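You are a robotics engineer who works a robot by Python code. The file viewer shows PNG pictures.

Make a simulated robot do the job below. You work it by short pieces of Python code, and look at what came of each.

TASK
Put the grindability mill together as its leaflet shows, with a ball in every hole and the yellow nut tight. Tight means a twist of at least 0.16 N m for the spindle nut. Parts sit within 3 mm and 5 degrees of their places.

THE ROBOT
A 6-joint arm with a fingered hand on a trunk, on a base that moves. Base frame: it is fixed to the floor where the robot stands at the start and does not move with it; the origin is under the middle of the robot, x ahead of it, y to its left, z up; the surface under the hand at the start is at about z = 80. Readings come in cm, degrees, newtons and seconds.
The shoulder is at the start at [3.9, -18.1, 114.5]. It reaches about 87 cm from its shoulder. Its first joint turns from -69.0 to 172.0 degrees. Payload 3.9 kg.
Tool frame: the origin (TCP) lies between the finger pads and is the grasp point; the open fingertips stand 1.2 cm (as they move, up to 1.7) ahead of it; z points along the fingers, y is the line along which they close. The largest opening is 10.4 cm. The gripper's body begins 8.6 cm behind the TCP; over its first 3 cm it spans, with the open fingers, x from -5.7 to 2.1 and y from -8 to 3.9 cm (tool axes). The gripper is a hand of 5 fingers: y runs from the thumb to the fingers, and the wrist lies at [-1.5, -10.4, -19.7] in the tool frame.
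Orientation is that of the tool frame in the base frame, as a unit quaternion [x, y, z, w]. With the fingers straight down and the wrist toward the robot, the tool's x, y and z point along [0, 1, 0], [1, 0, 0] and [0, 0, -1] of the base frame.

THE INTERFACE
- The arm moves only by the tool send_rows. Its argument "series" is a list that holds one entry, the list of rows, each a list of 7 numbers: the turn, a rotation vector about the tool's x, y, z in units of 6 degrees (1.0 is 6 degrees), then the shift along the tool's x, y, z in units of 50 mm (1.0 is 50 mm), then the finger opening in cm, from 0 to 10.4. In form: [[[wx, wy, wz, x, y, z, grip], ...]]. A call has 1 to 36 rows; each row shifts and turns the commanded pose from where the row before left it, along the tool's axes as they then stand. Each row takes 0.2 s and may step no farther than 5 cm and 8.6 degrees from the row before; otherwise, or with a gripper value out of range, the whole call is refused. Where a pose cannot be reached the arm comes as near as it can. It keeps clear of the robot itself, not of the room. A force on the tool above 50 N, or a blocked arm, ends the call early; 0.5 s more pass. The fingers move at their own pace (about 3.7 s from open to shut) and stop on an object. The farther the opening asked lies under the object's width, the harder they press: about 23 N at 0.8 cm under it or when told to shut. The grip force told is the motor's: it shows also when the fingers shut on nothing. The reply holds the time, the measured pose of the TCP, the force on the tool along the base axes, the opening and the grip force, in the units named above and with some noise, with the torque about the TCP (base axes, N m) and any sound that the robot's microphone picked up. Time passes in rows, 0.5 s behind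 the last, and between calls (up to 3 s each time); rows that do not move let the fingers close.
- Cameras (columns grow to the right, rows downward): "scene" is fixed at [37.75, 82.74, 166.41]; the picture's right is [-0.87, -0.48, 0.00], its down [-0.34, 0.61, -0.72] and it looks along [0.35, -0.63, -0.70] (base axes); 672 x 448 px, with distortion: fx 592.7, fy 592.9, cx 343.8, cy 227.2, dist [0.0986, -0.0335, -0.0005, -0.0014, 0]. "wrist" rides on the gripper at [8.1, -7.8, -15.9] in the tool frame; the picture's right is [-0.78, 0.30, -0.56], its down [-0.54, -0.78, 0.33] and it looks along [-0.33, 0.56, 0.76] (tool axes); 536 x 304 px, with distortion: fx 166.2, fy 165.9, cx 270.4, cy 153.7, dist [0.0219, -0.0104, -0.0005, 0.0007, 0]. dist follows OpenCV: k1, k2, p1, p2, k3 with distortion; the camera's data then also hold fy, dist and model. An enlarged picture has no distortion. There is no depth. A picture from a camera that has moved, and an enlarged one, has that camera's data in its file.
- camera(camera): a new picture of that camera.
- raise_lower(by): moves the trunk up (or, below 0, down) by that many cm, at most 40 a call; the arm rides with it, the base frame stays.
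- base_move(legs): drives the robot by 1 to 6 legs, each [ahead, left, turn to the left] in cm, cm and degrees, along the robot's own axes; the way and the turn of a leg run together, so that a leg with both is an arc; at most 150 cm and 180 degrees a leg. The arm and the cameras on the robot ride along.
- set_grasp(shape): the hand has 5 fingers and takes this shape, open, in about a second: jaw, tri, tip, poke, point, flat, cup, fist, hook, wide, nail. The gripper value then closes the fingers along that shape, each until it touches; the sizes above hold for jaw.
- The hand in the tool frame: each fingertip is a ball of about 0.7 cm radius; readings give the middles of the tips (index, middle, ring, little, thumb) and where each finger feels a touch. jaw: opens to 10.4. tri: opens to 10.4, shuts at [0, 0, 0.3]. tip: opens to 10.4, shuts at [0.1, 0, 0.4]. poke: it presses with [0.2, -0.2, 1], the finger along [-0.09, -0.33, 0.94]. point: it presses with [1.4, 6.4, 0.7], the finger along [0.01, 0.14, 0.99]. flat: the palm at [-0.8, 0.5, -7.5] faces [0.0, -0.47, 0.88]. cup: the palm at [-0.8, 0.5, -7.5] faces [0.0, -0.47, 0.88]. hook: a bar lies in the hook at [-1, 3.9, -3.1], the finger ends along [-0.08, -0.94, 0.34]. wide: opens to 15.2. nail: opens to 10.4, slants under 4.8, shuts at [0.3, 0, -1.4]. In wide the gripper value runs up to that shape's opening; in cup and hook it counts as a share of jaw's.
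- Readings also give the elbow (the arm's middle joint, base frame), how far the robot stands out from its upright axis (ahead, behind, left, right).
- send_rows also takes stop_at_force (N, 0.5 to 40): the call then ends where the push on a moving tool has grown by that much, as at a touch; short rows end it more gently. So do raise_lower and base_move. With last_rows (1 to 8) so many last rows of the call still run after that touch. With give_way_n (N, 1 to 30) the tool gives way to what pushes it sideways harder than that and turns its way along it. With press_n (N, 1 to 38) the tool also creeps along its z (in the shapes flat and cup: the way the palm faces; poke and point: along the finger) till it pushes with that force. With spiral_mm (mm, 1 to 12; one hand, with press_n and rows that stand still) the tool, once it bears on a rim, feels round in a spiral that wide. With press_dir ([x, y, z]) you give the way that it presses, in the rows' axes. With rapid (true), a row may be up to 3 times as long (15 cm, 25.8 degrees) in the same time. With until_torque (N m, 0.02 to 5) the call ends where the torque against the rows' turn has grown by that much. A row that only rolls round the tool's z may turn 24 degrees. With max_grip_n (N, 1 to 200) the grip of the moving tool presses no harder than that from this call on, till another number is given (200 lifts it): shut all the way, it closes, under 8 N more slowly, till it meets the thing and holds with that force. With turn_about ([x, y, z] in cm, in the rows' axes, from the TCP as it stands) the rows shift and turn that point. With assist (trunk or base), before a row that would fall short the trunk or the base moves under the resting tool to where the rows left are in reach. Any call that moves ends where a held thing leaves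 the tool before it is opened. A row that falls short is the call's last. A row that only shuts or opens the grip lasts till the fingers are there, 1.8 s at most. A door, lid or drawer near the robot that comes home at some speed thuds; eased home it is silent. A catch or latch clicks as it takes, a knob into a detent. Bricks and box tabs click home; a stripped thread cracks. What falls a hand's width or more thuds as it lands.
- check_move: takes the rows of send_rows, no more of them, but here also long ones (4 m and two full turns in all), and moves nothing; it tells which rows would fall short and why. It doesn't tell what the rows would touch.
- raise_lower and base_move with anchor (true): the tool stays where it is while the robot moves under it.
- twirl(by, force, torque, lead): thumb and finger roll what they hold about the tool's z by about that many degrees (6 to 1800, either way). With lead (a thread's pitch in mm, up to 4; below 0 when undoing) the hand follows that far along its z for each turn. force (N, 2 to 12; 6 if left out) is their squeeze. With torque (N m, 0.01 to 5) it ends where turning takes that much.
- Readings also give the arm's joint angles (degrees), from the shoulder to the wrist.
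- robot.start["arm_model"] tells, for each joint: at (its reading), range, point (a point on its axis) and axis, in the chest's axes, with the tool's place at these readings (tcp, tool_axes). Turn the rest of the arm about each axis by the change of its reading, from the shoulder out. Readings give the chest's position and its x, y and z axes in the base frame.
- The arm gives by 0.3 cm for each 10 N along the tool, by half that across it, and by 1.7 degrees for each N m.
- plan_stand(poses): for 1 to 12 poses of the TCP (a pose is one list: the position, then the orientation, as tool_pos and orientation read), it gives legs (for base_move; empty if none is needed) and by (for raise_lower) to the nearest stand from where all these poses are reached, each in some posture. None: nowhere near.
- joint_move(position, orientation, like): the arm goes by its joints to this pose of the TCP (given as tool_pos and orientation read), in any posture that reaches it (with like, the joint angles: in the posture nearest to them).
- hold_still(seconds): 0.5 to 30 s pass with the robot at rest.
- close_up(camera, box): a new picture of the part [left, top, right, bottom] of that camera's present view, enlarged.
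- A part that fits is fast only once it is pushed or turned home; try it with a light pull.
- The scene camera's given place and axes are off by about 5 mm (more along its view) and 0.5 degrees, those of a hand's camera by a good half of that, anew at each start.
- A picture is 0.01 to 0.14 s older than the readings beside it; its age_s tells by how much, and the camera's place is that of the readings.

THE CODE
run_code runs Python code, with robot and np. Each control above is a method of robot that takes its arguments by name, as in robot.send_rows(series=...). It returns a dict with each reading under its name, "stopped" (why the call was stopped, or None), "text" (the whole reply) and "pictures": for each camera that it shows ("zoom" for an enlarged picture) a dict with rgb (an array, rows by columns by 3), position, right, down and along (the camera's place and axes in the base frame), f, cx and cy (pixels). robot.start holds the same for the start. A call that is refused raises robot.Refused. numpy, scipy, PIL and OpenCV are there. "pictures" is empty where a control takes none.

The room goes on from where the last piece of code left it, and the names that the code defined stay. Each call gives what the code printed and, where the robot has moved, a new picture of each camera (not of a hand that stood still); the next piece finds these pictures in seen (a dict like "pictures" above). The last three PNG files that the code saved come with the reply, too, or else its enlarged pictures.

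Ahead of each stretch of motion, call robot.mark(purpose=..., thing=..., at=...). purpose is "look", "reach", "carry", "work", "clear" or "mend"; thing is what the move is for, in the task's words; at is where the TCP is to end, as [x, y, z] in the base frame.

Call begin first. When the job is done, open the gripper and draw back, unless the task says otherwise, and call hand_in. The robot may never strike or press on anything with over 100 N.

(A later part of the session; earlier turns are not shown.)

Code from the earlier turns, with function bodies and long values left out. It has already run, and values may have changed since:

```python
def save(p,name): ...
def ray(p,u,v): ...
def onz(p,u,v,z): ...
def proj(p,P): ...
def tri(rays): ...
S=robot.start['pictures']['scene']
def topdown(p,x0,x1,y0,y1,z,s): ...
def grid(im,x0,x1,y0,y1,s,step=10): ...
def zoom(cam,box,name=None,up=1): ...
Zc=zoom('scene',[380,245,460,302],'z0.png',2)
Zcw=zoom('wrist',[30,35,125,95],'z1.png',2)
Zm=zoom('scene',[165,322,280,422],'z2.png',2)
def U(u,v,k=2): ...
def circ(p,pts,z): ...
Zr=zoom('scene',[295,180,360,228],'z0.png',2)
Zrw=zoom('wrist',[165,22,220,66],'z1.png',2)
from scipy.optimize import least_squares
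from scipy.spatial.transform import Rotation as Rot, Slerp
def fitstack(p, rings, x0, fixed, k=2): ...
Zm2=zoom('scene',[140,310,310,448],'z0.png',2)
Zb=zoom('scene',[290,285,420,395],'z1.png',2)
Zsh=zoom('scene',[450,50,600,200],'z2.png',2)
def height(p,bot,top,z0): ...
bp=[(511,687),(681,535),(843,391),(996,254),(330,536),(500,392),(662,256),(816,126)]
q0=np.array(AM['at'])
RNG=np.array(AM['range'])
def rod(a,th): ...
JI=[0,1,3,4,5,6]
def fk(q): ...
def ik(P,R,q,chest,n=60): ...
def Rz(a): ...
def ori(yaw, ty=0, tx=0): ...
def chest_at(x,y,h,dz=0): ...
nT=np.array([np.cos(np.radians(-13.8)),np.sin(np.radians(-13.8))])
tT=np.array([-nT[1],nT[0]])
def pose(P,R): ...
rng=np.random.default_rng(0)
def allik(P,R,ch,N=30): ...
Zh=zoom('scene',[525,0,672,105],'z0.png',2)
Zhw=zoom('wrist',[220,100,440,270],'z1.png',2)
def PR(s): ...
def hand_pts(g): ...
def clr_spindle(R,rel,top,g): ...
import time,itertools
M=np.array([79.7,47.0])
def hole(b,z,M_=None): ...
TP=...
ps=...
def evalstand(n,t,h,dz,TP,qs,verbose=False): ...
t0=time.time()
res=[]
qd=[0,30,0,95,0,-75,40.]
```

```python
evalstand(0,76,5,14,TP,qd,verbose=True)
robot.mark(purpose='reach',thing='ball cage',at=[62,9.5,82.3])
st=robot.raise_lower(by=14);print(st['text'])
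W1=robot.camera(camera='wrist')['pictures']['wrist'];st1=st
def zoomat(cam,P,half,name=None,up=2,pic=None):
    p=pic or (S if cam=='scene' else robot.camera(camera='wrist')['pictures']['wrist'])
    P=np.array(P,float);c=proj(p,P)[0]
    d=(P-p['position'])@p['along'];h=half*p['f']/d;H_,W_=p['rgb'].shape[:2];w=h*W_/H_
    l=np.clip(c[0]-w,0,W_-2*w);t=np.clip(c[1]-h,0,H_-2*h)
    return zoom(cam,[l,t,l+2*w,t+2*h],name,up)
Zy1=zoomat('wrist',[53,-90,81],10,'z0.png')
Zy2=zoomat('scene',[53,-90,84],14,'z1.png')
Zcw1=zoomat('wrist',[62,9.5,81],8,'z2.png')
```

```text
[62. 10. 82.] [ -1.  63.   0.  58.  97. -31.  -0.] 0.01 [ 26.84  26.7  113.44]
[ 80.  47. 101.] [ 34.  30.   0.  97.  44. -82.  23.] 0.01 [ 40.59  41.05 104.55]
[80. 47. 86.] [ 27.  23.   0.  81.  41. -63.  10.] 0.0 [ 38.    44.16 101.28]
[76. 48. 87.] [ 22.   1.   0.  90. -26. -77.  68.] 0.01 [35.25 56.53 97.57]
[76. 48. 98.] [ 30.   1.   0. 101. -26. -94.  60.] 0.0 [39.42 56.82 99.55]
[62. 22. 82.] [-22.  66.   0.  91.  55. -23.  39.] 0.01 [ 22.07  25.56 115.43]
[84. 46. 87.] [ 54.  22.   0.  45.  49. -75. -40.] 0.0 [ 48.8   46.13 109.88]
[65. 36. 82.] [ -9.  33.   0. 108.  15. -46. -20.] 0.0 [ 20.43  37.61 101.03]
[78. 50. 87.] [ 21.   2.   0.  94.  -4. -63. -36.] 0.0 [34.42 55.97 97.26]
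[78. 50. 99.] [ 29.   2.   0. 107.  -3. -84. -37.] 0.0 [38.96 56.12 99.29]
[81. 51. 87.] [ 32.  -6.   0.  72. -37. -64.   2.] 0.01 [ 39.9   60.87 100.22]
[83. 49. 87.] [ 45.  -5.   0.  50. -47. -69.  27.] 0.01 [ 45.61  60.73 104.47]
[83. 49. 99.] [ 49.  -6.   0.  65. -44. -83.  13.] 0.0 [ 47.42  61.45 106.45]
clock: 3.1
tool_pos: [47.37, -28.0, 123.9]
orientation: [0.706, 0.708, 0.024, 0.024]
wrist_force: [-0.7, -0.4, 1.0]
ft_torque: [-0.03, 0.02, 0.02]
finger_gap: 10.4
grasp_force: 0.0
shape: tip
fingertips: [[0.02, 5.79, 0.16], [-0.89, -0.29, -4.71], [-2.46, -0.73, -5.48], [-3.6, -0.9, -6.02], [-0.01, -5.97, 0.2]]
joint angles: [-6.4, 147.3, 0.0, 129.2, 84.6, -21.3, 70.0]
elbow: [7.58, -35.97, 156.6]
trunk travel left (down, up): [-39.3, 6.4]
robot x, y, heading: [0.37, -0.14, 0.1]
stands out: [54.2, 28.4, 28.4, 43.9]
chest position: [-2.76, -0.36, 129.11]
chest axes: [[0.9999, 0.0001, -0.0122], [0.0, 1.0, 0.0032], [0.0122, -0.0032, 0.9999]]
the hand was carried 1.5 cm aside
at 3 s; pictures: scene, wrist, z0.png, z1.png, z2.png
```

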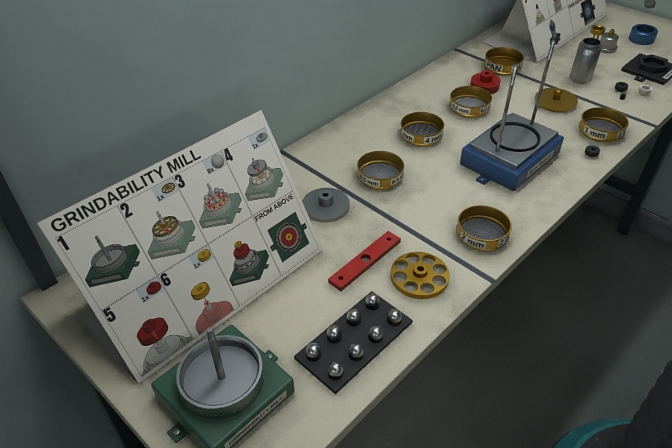

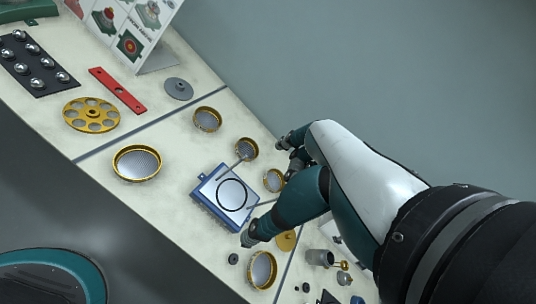

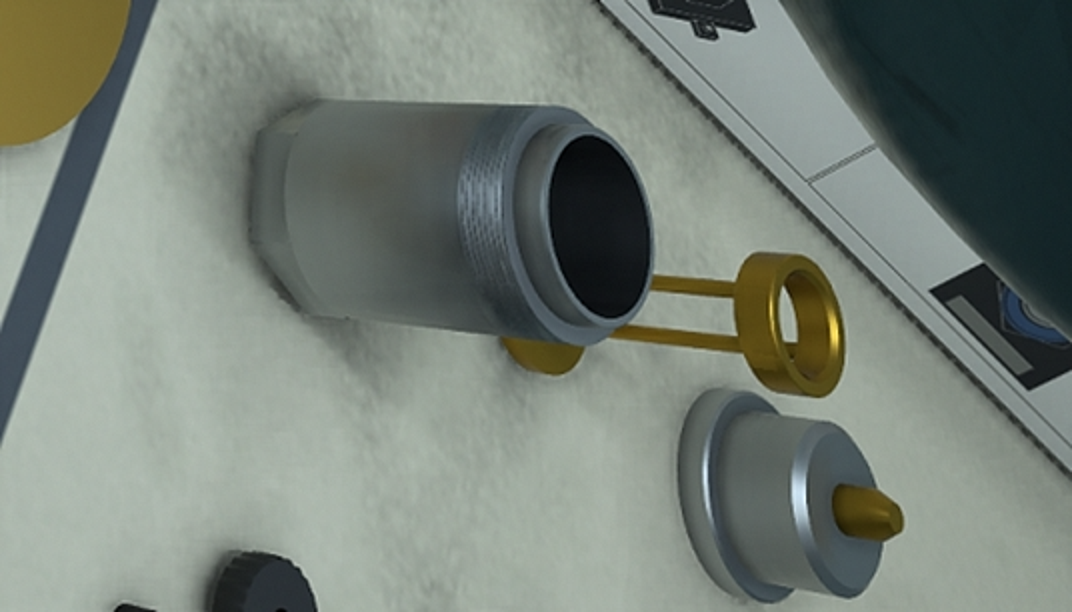

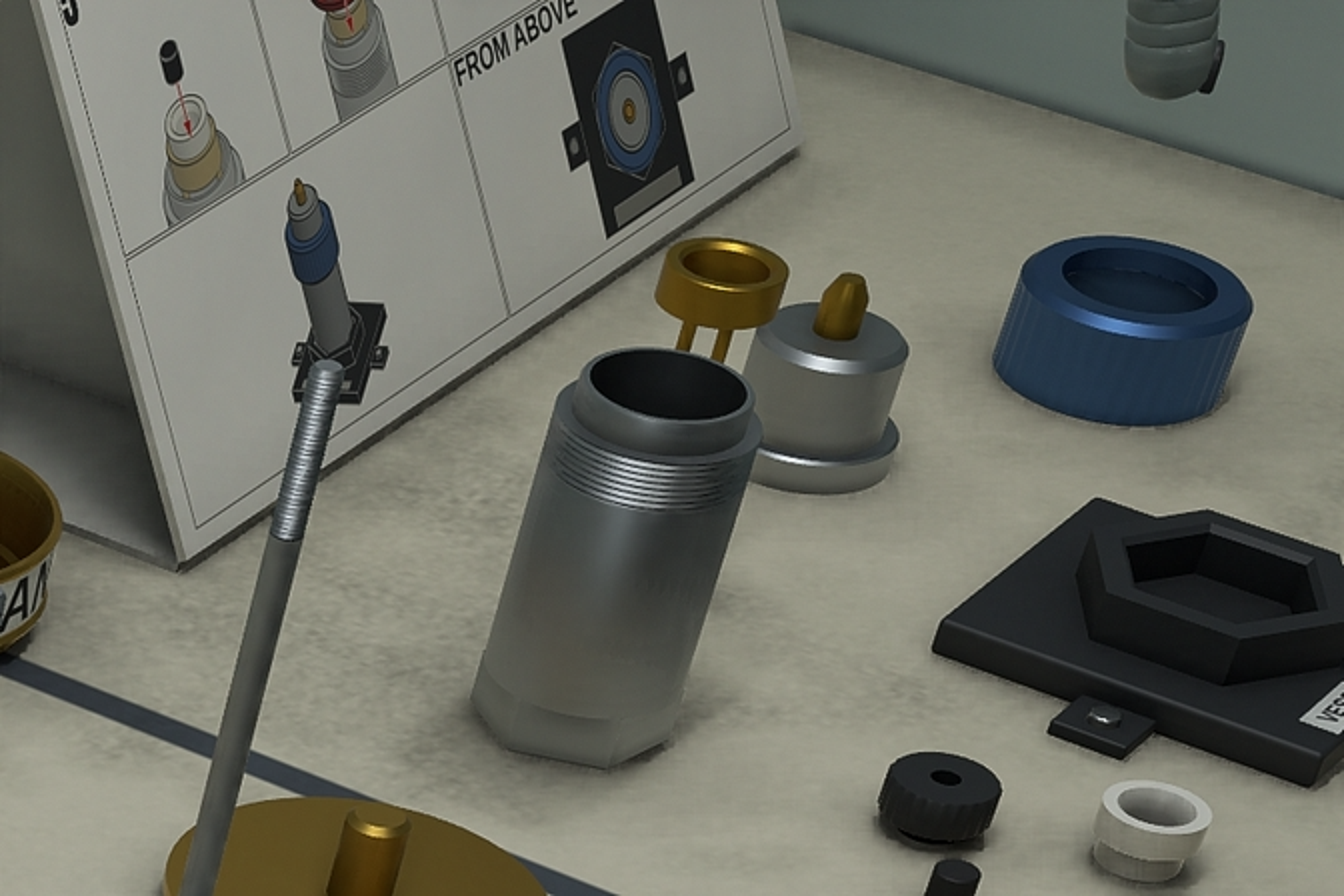

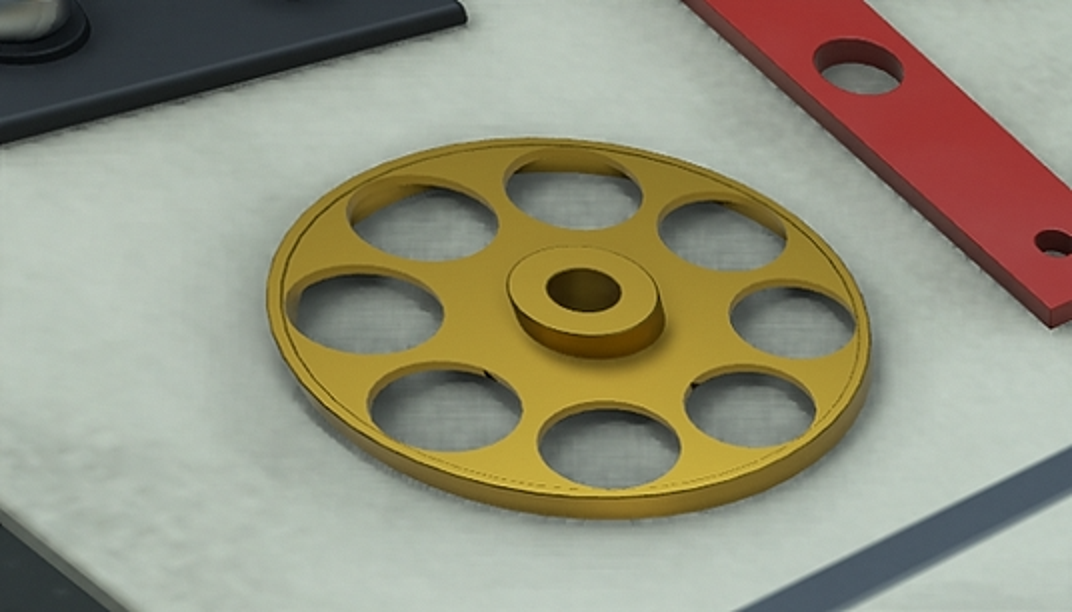

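```python
zoom('wrist',[100,0,260,110],'z0.png',2)
zoom('wrist',[190,110,350,240],'z1.png',2)
zoom('scene',[560,0,672,100],'z2.png',2);
print(tri([ray(Zcw1,*U(583,290)),ray(Zcw,*U(557,262))]))
```

```text
(array([62.26,  8.62, 82.68]), [np.float64(0.015866549108798377), np.float64(0.015866549108796375)])
at 3 s; pictures: z0.png, z1.png, z2.png
```

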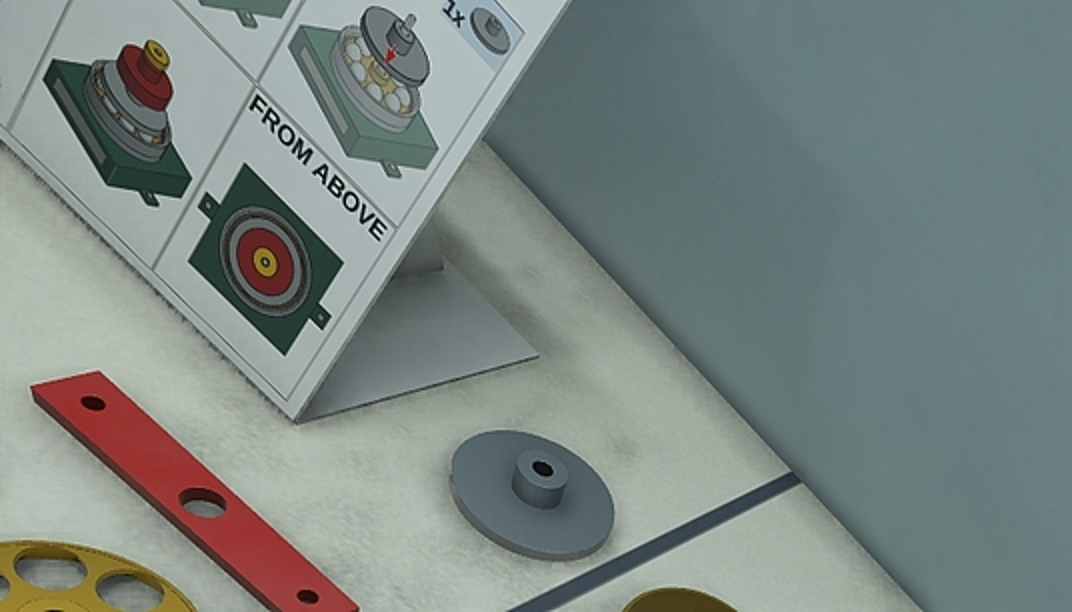

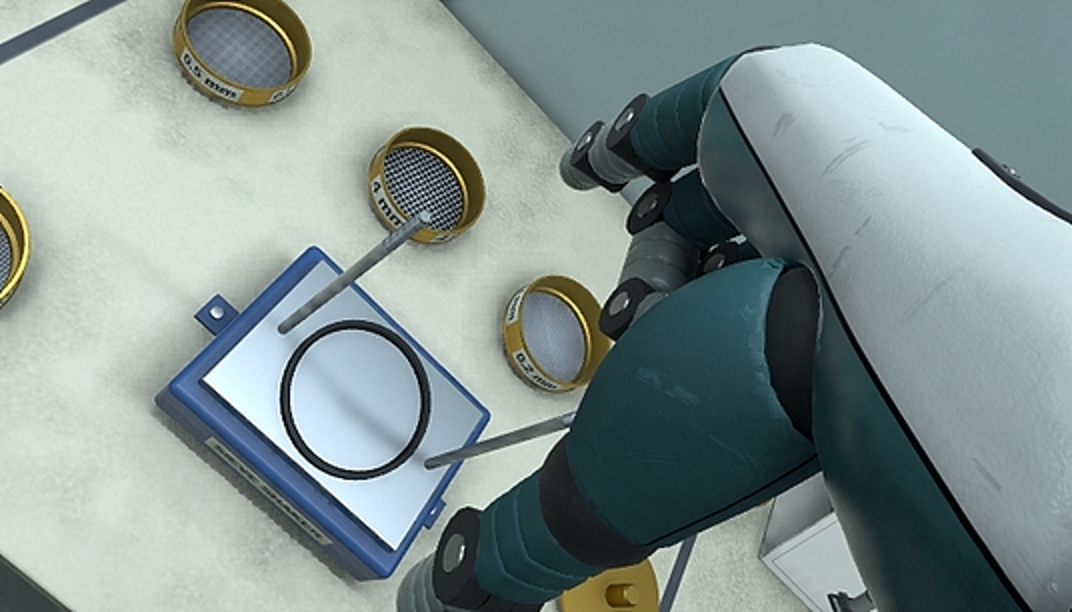

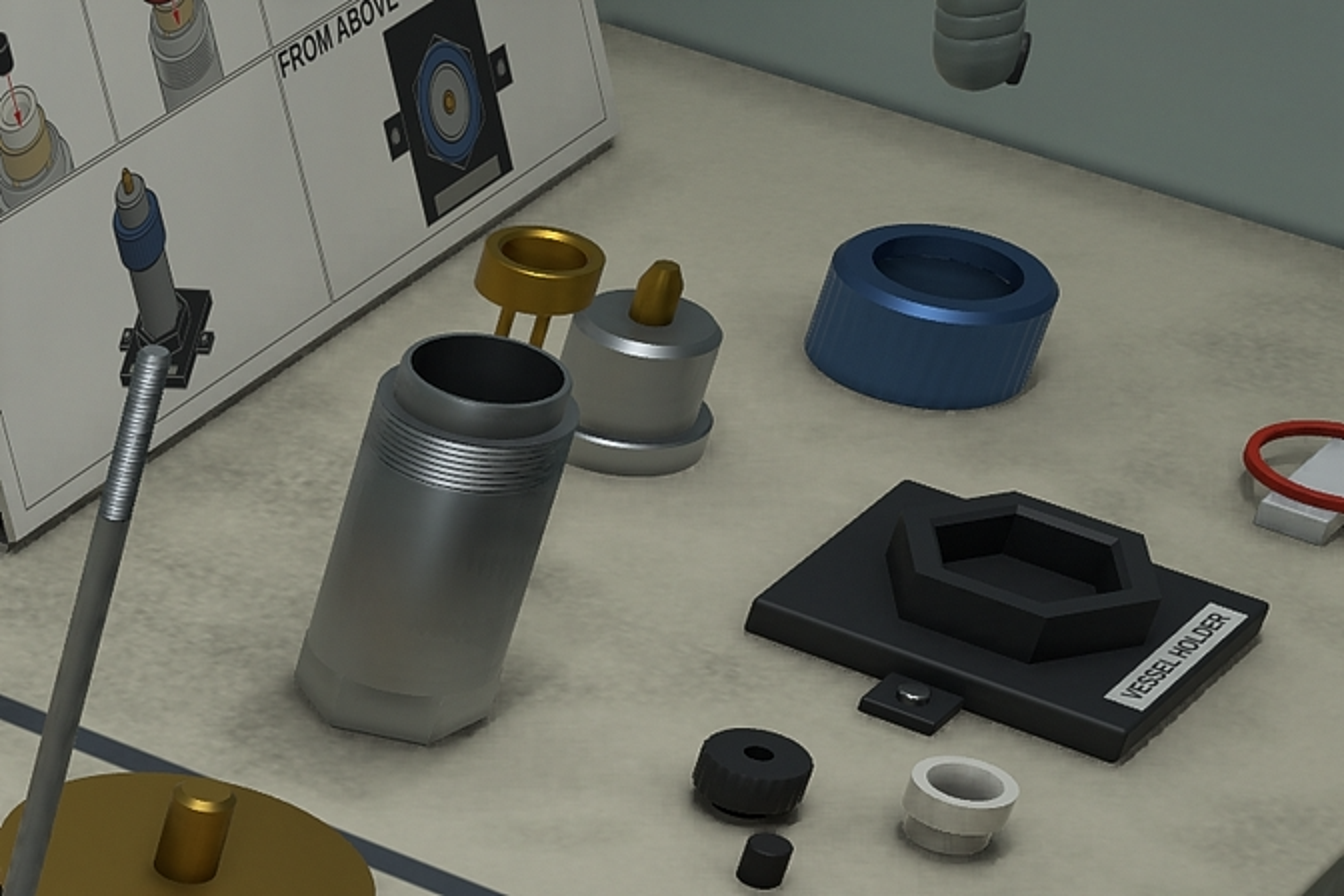

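```python
Zbw1=zoom('wrist',[0,0,110,100],'z0.png',2)
zoom('wrist',[240,225,400,304],'z1.png',2)
zoom('scene',[420,0,570,110],'z2.png',2);
```

```text
at 3 s; pictures: z0.png, z1.png, z2.png
```

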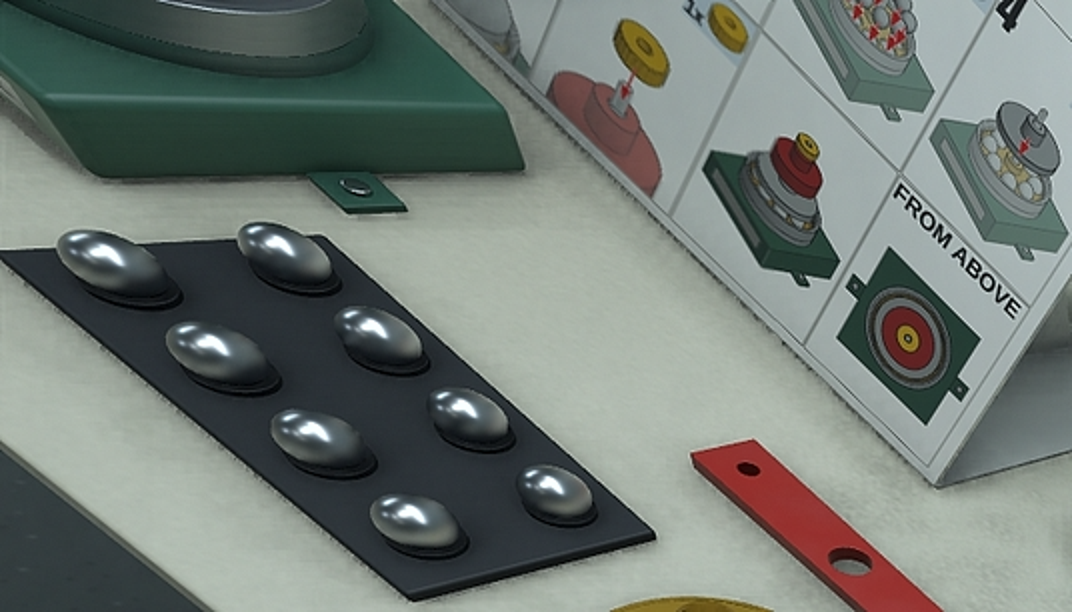

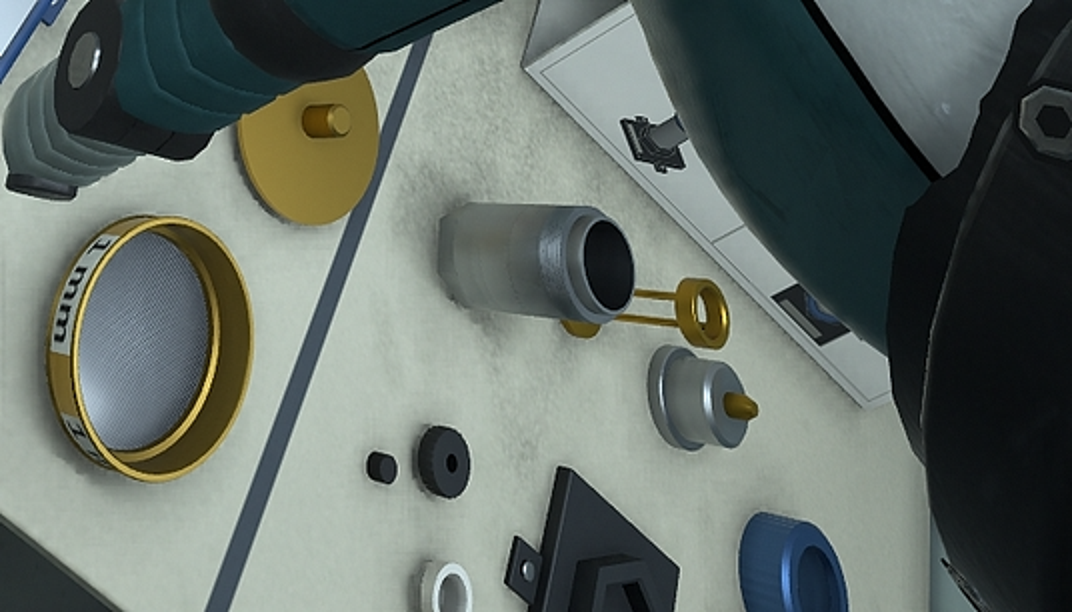

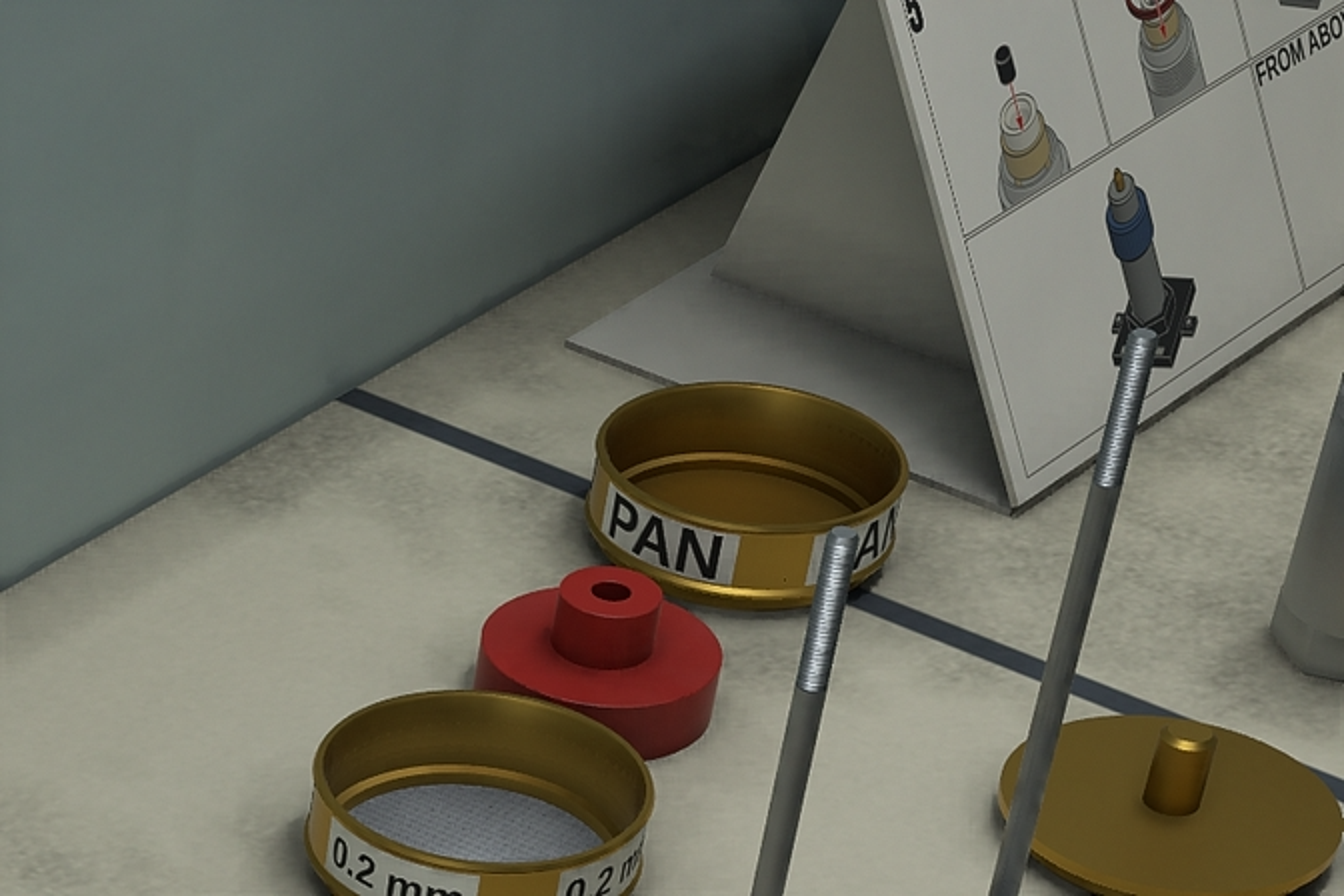

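```python
def chest_of(s): return np.array(s['chest position'],float),np.array(s['chest axes'],float).T
def set_chest_model(s):
    global CPl,CRl
    x,y,h=s['robot x, y, heading'];cp,cR=chest_of(s);CPl=Rz(-h)@(cp-[x,y,0]);CRl=Rz(-h)@cR
def chest_at(x,y,h,dz=0): return (np.array([x,y,dz])+Rz(h)@CPl,Rz(h)@CRl)
set_chest_model(st)
t0=time.time();res=[]
while time.time()-t0<30:
    a=[rng.uniform(-5,15),rng.uniform(62,95),rng.uniform(-15,15),0]
    r=evalstand(*a,TP,qd)
    if r: res.append(np.round([*r,*a]))
print(len(res))
for r in sorted(res,key=lambda r:-min(r[0],r[1]-5))[:12]: print(r)
```

```text
326
[17. 21. 98.  2. 74.  8.  0.]
[16. 22. 97.  5. 79.  2.  0.]
[15. 24. 98.  3. 74.  6.  0.]
[16. 20. 97.  5. 79.  3.  0.]
[16. 20. 97.  4. 80.  4.  0.]
[16. 20. 98.  3. 76.  7.  0.]
[14. 19. 97.  7. 82.  1.  0.]
[14. 30. 98.  4. 78.  1.  0.]
[14. 22. 97.  5. 78.  3.  0.]
[13. 25. 98.  3. 74.  5.  0.]
[13. 26. 98.  3. 77.  4.  0.]
[13. 19. 97.  6. 77.  3.  0.]
at 3 s; pictures: none, as the robot has not moved
```

```python
def leg_to(x,y,h):
    x0,y0,h0=st['robot x, y, heading'];d=(Rz(-h0)@[x-x0,y-y0,0])[:2];th=np.radians(h-h0)
    if abs(th)>1e-4:
        V=np.array([[np.sin(th),-(1-np.cos(th))],[1-np.cos(th),np.sin(th)]])/th;d=np.linalg.solve(V,d)
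    return [float(d[0]),float(d[1]),float(h-h0)]
st=robot.base_move(legs=[leg_to(21.8,73.9,4)]);print(st['text'])
st2=st
Zm_w2=zoomat('wrist',[79.7,47,89],11,'z0.png')
Zb_w2=zoomat('wrist',[66,29,82],13,'z1.png')
```

```text
clock: 7.7
tool_pos: [70.76, 50.03, 124.16]
orientation: [0.679, 0.733, 0.026, 0.023]
wrist_force: [-1.2, -0.4, -0.8]
ft_torque: [-0.01, 0.04, -0.06]
finger_gap: 10.4
grasp_force: 0.1
shape: tip
fingertips: [[0.02, 5.79, 0.16], [-0.89, -0.29, -4.71], [-2.46, -0.73, -5.48], [-3.6, -0.9, -6.02], [-0.01, -5.97, 0.2]]
joint angles: [-6.2, 147.6, 0.0, 129.1, 85.4, -21.0, 69.6]
elbow: [31.59, 39.08, 156.35]
trunk travel left (down, up): [-39.4, 6.3]
robot x, y, heading: [21.17, 74.08, 4.4]
stands out: [54.2, 29.4, 28.4, 43.6]
chest position: [18.76, 73.66, 129.09]
chest axes: [[0.9972, 0.0742, -0.0122], [-0.0742, 0.9972, 0.0023], [0.0124, -0.0014, 0.9999]]
at 8 s; pictures: scene, wrist, z0.png, z1.png
```

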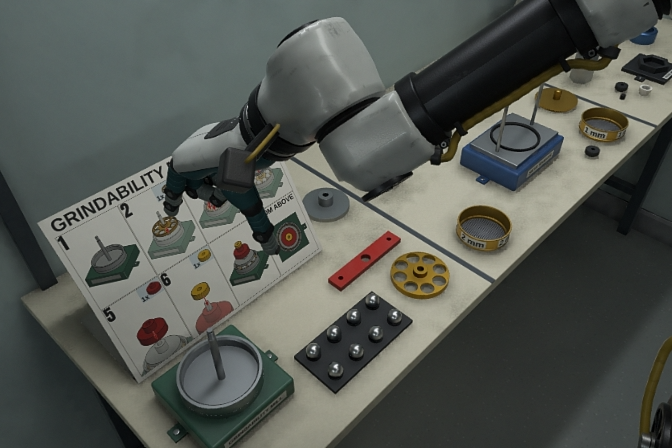

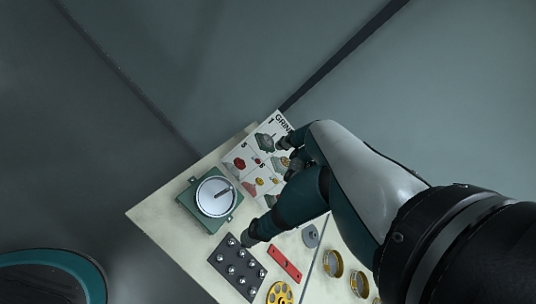

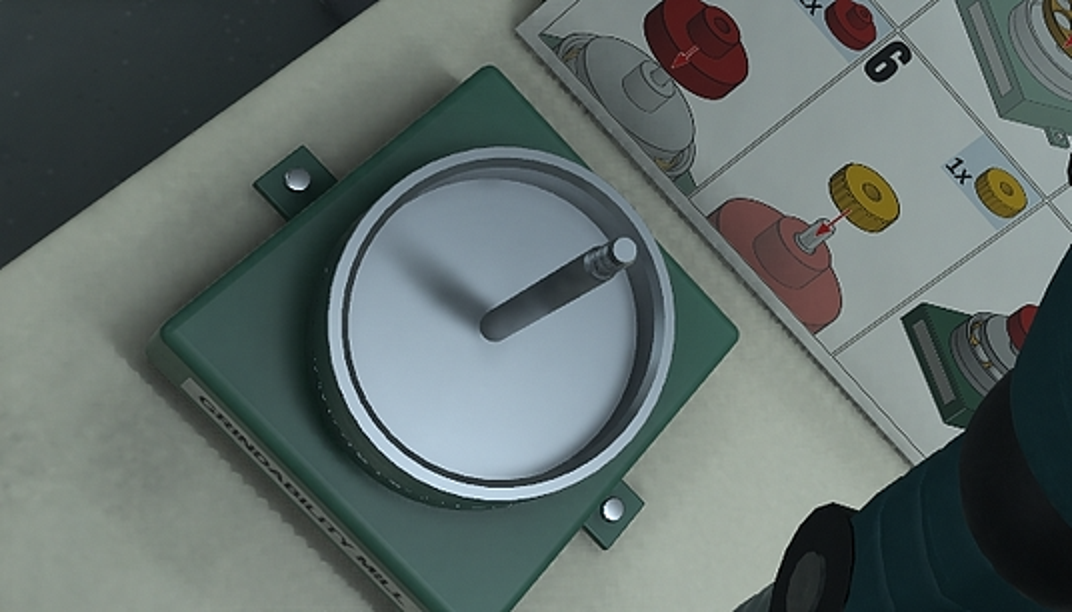

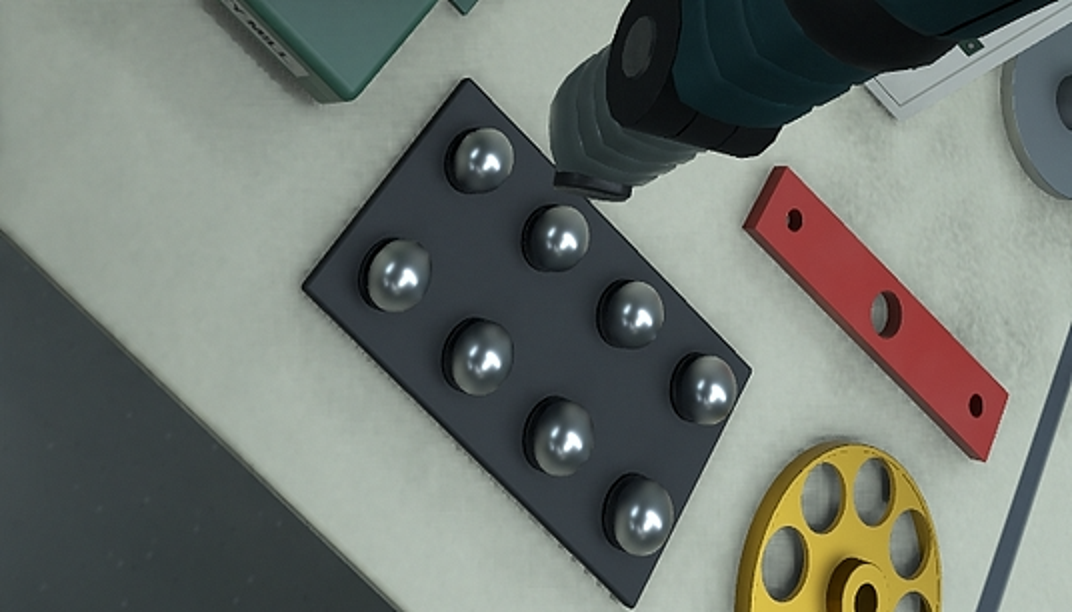

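```python
P_,R_=PR(st)
Zh2=zoomat('scene',P_+R_@[0,0,-2],5.5,'z0.png')
Zhw2=zoom('wrist',[215,130,330,255],'z1.png',2)
Zbar=zoom('scene',[320,222,410,298],'z2.png',2)
ft=np.array(st['fingertips'])
print((proj(Zh2,P_+ft@R_.T)+.5)*2-.5);print((proj(Zhw2,P_+ft@R_.T)+.5)*2-.5)
for p in (Zm_w2,Zb_w2,Zhw2): print(p['position'].tolist(),p['along'].tolist(),R_.T@(p['position']-P_))
r=robot.camera(camera='wrist');print(r['text'],r.keys())
```

```text
[[ 295.73  421.94]
 [ 707.9   247.17]
 [ 805.81  134.74]
 [ 865.55   51.39]
 [1098.34  738.18]]
[[579.87  81.53]
 [687.55 254.21]
 [771.52 306.4 ]
 [834.45 338.25]
 [422.55 537.23]]
[61.24, 57.45, 139.35] [0.6307, -0.2863, -0.7213] [  8.15  -7.85 -15.76]
[61.24, 57.45, 139.35] [0.6307, -0.2863, -0.7213] [  8.15  -7.85 -15.76]
[61.24, 57.45, 139.35] [0.6307, -0.2863, -0.7213] [  8.15  -7.85 -15.76]
taken dict_keys(['stopped', 'text', 'taken', 'pictures'])
at 8 s; pictures: z0.png, z1.png, z2.png
```

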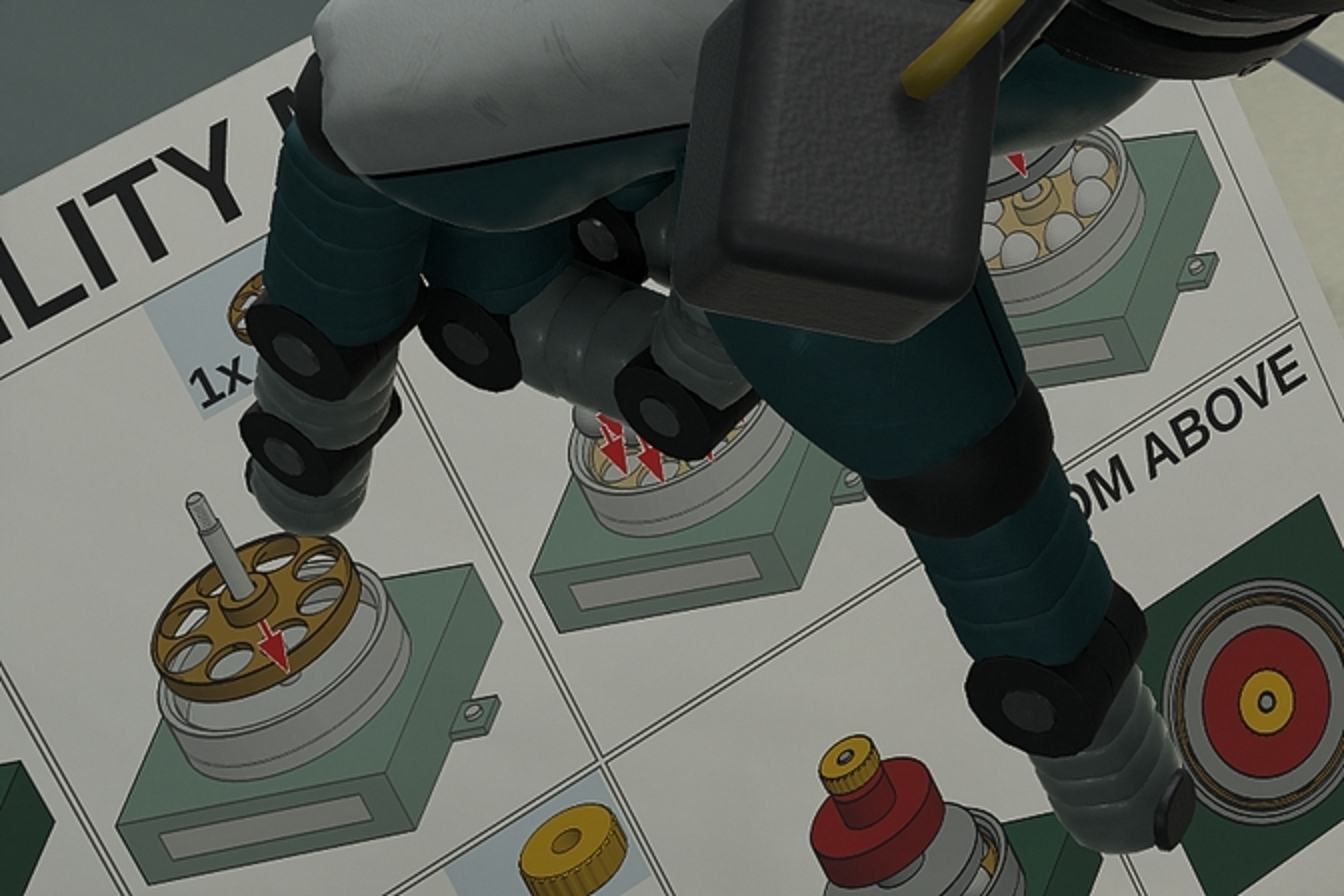

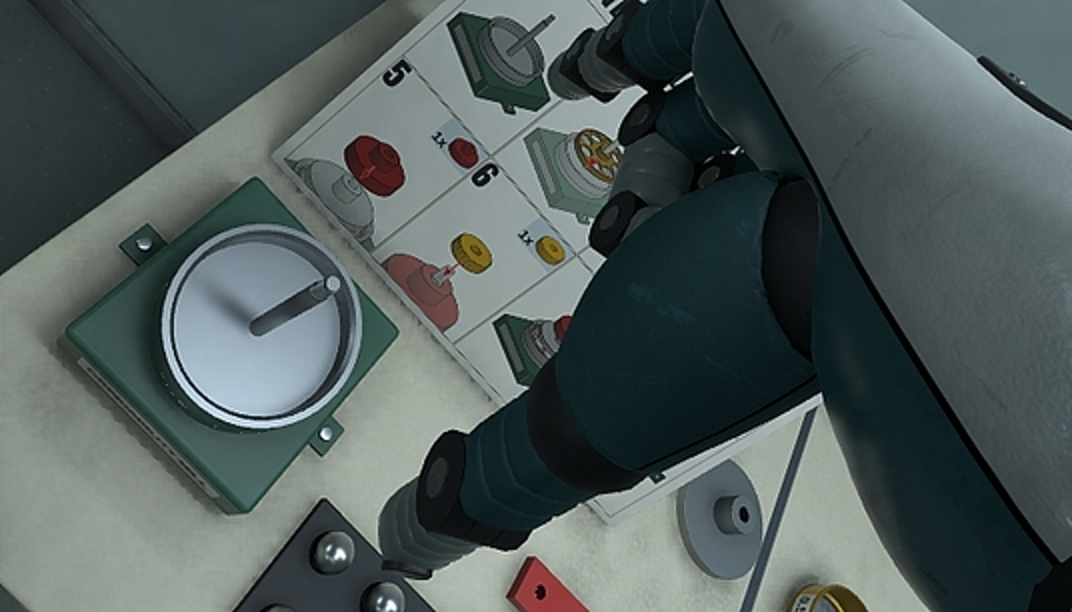

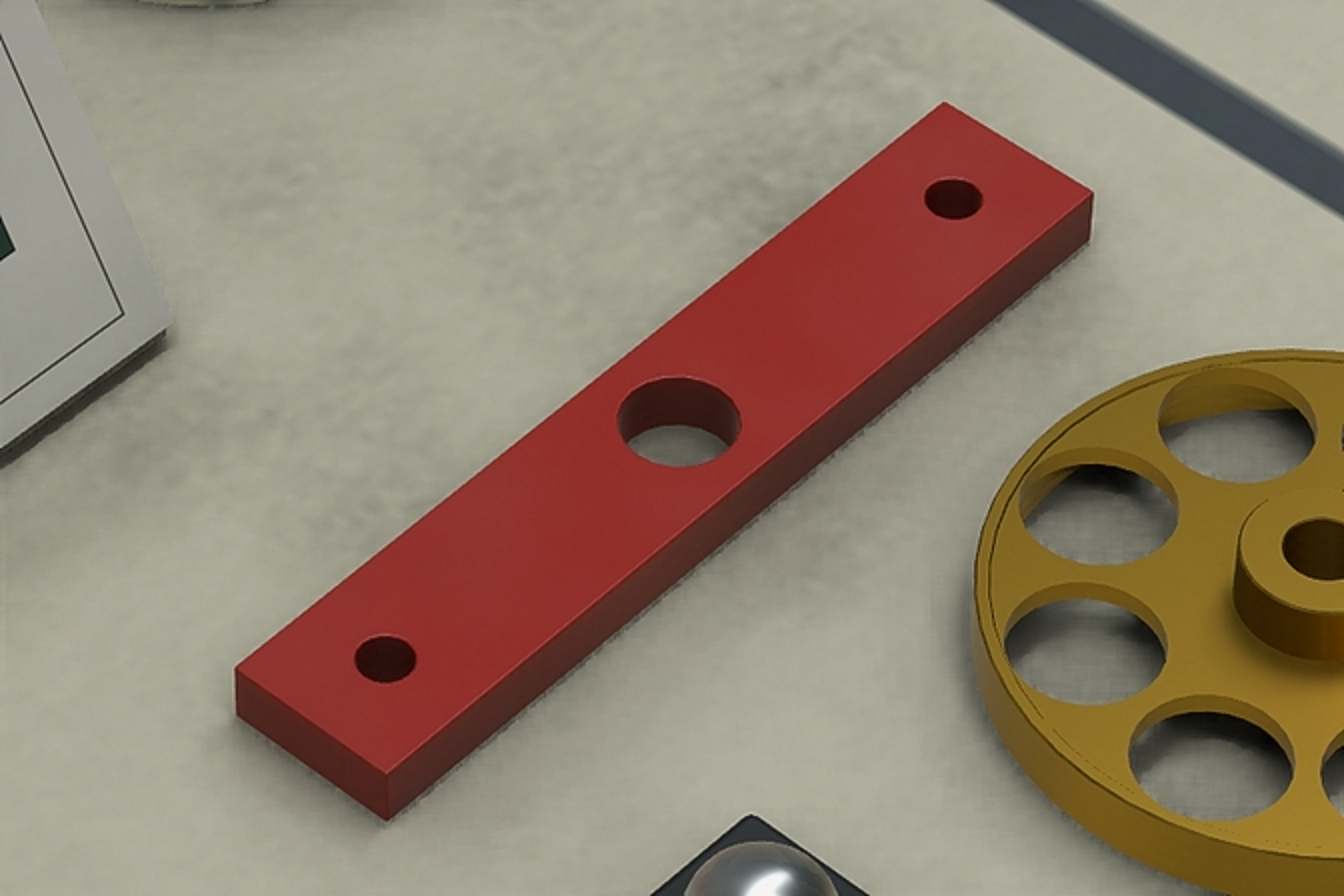

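```python
OBS=[]   # (pic, name or xyz, uv)
def ob(p,name,u,v,k=2,sig=None): OBS.append((p,name,U(u,v,k),sig))
def is_scene(p): return np.linalg.norm(p['position']-S['position'])<.01
ob(Zc,'cage',679,370);ob(Zcw,'cage',557,262);ob(Zcw1,'cage',583,290);ob(Zb_w2,'cage',866,597)
ob(Zr,'ring',634,272);ob(Zrw,'ring',558,215);ob(Zhw2,'ring',743,514)
ob(Zm,'sp',552,73);ob(Zm_w2,'sp',624,250)
ob(Zm2,'boltL',360,781);ob(Zm_w2,'boltL',298,179);ob(Zm,'boltR',1085,307);ob(Zm_w2,'boltR',614,509);ob(Zbw1,'boltR',354,185)
ob(Zbar,'bar0',679,421);ob(Zcw,'bar0',925,43);ob(Zcw1,'bar0',859,67);ob(Zb_w2,'bar0',886,314)
ob(Zbar,'bar1',385,659);ob(Zb_w2,'bar1',795,220);ob(Zbw1,'bar1',748,469)
ob(Zbar,'bar2',954,199);ob(Zb_w2,'bar2',976,405);ob(Zcw1,'bar2',1055,243)
for i,q in enumerate(bp): ob(Zb,f'b{i}',*q)
for i,q in enumerate([(399,275),(482,356),(562,436),(642,515),(484,159),(559,237),(634,313),(707,389)]): ob(Zb_w2,f'b{i}',*q)
for i,q in enumerate([(111,263),(216,353),(317,439),(414,523),(284,254),(378,336),(468,416),(555,492)]): ob(Zbw1,f'b{i}',*q)
ob(Zsh,'rod',616,97);ob(Zhw,'rod',427,73)
ob(Zsh,'boltS',425,765);ob(Zhw,'boltS',151,203)
ob(Zy2,'vess',671,384);ob(Zy1,'vess',600,227)
P_,R_=PR(st2);ft=np.array(st2['fingertips'])
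ob(Zh2,P_+R_@ft[0],310,482,sig=.1);ob(Zh2,P_+R_@ft[4],1113,797,sig=.1)
ob(Zhw2,P_+R_@ft[0],571,77,sig=.1);ob(Zhw2,P_+R_@ft[4],410,535,sig=.1)
P_,R_=np.array([48.77,-27.65,106.54]),Rot.from_quat([0.708,0.707,-0.001,-0.002]).as_matrix()
ob(Zh,P_+R_@[0.04,5.76,0.27],222,668,sig=.1);ob(Zh,P_+R_@[-.03,-5.9,.24],748,792,sig=.1)
ob(Zhw,P_+R_@[0.04,5.76,0.27],352,168,sig=.1);ob(Zhw,P_+R_@[-.03,-5.9,.24],235,505,sig=.1)
CAL=dict(s=np.zeros(6),w=np.zeros(6),shots={})
def skey(p): return tuple(np.round(p['position'],2))
def corr(p,cal=None):
    cal=cal or CAL
    if p.get('corr'): return p
    c=cal['s'] if is_scene(p) else cal['w']+cal['shots'].get(skey(p),0)
    Rc=np.stack([p['right'],p['down'],p['along']],1);R2=Rc@Rot.from_rotvec(np.radians(c[3:])).as_matrix()
    q=dict(p);q.update(position=p['position']+Rc@c[:3],right=R2[:,0],down=R2[:,1],along=R2[:,2],corr=True);return q
def pin(p,X):
    d=X-p['position'];z=d@p['along'];return np.array([p['cx']+p['f']*(d@p['right'])/z,p['cy']+p['f']*(d@p['down'])/z]),z
def bundle(verbose=True):
    global PTS
    names=sorted({o[1] for o in OBS if isinstance(o[1],str)});shots=sorted({skey(o[0]) for o in OBS if not is_scene(o[0])})
    X0=[tri([ray(o[0],*o[2]) for o in OBS if isinstance(o[1],str) and o[1]==n])[0] for n in names]
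    def unpack(v):
        cal=dict(s=v[:6],w=v[6:12],shots={k:v[12+6*i:18+6*i] for i,k in enumerate(shots)})
        return cal,dict(zip(names,v[12+6*len(shots):].reshape(-1,3)))
    def res(v):
        cal,X=unpack(v);out=[cal['s']/[.5,.5,1,.5,.5,.5],cal['w']/[.3,.3,.5,.3,.3,.3]]
        out+=[c/[.06,.06,.06,.1,.1,.1] for c in cal['shots'].values()];cache={}
        for p,n,uv,sig in OBS:
            if id(p) not in cache: cache[id(p)]=corr(p,cal)
            u,z=pin(cache[id(p)],X[n] if isinstance(n,str) else n)
            out.append((u-uv)/np.hypot(.6,(sig or .02)*p['f']/z))
        return np.concatenate(out)
    s=least_squares(res,np.r_[np.zeros(12+6*len(shots)),np.ravel(X0)],loss='soft_l1',f_scale=2,max_nfev=15)
    cal,PTS=unpack(s.x);CAL.update(cal);sd=np.sqrt(np.diag(np.linalg.inv(s.jac.T@s.jac)))
    print('rms',np.sqrt(np.mean(s.fun**2)),'max',np.abs(s.fun).max(),'\ns',cal['s'],sd[:6],'\nw',cal['w'],sd[6:12])
    if verbose:
        for k,c in cal['shots'].items(): print(np.array(k),c)
        for n,e in zip(names,sd[12+6*len(shots):].reshape(-1,3)): print(n,PTS[n],e)
bundle()
```

```text
rms 0.5629274672019479 max 2.4537376990429705 
s [-0.05 -0.49 -0.26  0.19 -0.08 -0.03] [0.19 0.22 0.19 0.15 0.12 0.14] 
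w [ 0.19  0.03  0.08 -0.32 -0.04 -0.08] [0.09 0.08 0.13 0.13 0.17 0.11]
[ 38.41 -19.84 139.22] [ 0.01 -0.01 -0.02  0.01  0.06 -0.07]
[ 41.07 -19.75 122.44] [-0.    0.05  0.01 -0.12  0.03 -0.1 ]
[ 41.08 -19.72 122.48] [-0.04 -0.02  0.02  0.01 -0.04  0.  ]
[ 61.24  57.45 139.35] [ 0.04 -0.02 -0.01  0.06 -0.06  0.2 ]
b0 [65.67 35.57 81.75] [0.15 0.13 0.2 ]
b1 [64.38 30.72 81.77] [0.14 0.13 0.19]
b2 [63.09 25.88 81.78] [0.14 0.13 0.18]
b3 [61.8  21.   81.77] [0.14 0.13 0.18]
b4 [70.76 34.21 81.69] [0.15 0.13 0.2 ]
b5 [69.47 29.36 81.69] [0.15 0.13 0.19]
b6 [68.18 24.51 81.68] [0.14 0.13 0.18]
b7 [66.88 19.65 81.69] [0.14 0.14 0.18]
bar0 [73.31  9.99 80.76] [0.14 0.14 0.17]
bar1 [75.04 17.02 80.78] [0.14 0.14 0.19]
bar2 [71.57  2.98 80.76] [0.13 0.14 0.17]
boltL [82.27 55.76 80.14] [0.23 0.13 0.39]
boltR [77.36 37.95 80.35] [0.16 0.13 0.22]
boltS [ 61.62 -25.24  80.4 ] [0.13 0.17 0.18]
cage [62.3   8.49 82.02] [0.13 0.13 0.16]
ring [88.73 -0.66 82.79] [0.15 0.15 0.2 ]
rod [ 60.75 -29.16 106.83] [0.09 0.13 0.12]
sp [80.08 46.69 96.3 ] [0.18 0.14 0.29]
vess [ 53.34 -82.67  89.72] [0.17 0.71 0.42]
at 8 s; pictures: none, as the robot has not moved
```

```python
set_chest_model(st);ch=chest_of(st)
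for yaw in (-60,-50,-35,-20):
    q=qd
    for P,R in (([62.3,8.5,89],ori(yaw,25)),([62.3,8.5,82],ori(yaw,25)),([64,14,96],ori(yaw+5,25)),([72,30,101],ori(yaw+20,25)),([80,46.7,100],ori(yaw+32,25)),([80,46.7,86],ori(yaw+32,25))):
        q,e=ik(P,R,q,ch);print(yaw,P,np.round(q),round(e,2))
```

```text
-60 [62.3, 8.5, 89] [-43.  80.   0.  77.  20. -12. 123.] 0.01
-60 [62.3, 8.5, 82] [-15.  57.   0.  69.  38. -24.  73.] 0.0
-60 [64, 14, 96] [-43.  94.   0.  93.  49. -17. 103.] 9.59
-60 [72, 30, 101] [-19.  81.   0. 111.  39. -44.  93.] 0.16
-60 [80, 46.7, 100] [ 23.  20.   0. 103.  17. -82.  45.] 0.0
-60 [80, 46.7, 86] [ 16.  16.   0.  88.  14. -59.  40.] 0.0
-50 [62.3, 8.5, 89] [-40.  80.   0.  77.  48.  -7.  86.] 0.02
-50 [62.3, 8.5, 82] [-13.  60.   0.  66.  64. -22.  42.] 0.0
-50 [64, 14, 96] [-33.  85.   0.  63. -52.  22. 172.] 3.97
-50 [72, 30, 101] [-29.  99.   0.  84. -73.  18. 172.] 14.14
-50 [80, 46.7, 100] [-53. 140.   0.  90. -41.  -7. 172.] 14.83
-50 [80, 46.7, 86] [-66. 147.   0.  73. -60. -13. 172.] 28.05
-35 [62.3, 8.5, 89] [-66. 102.   0.  68.  70.  26.  83.] 6.26
-35 [62.3, 8.5, 82] [-66. 109.   0.  65.  91.  38.  74.] 23.89
-35 [64, 14, 96] [-29.  81.   0.  59. -37.  31. 155.] 1.99
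-35 [72, 30, 101] [-35.  98.   0.  83. -32.  18. 161.] 0.01
-35 [80, 46.7, 100] [-55. 147.   0.  99. 113.  18.  53.] 0.12
-35 [80, 46.7, 86] [-66. 147.   0.  87. 122.  33.  50.] 15.23
-20 [62.3, 8.5, 89] [  6.  68.   0.  47. 108. -52. -24.] 0.01
-20 [62.3, 8.5, 82] [ 32.  56.   0.  16.  94. -59. -45.] 2.13
-20 [64, 14, 96] [-28.  93.   0.  67. 148. -35. -27.] 0.01
-20 [72, 30, 101] [-45. 124.   0.  74. 164. -32. -47.] 12.73
-20 [80, 46.7, 100] [-59. 147.   0.  62. 164. -42. -51.] 27.74
-20 [80, 46.7, 86] [-66. 147.   0.  53. 164. -38. -58.] 36.19
at 8 s; pictures: none, as the robot has not moved
```

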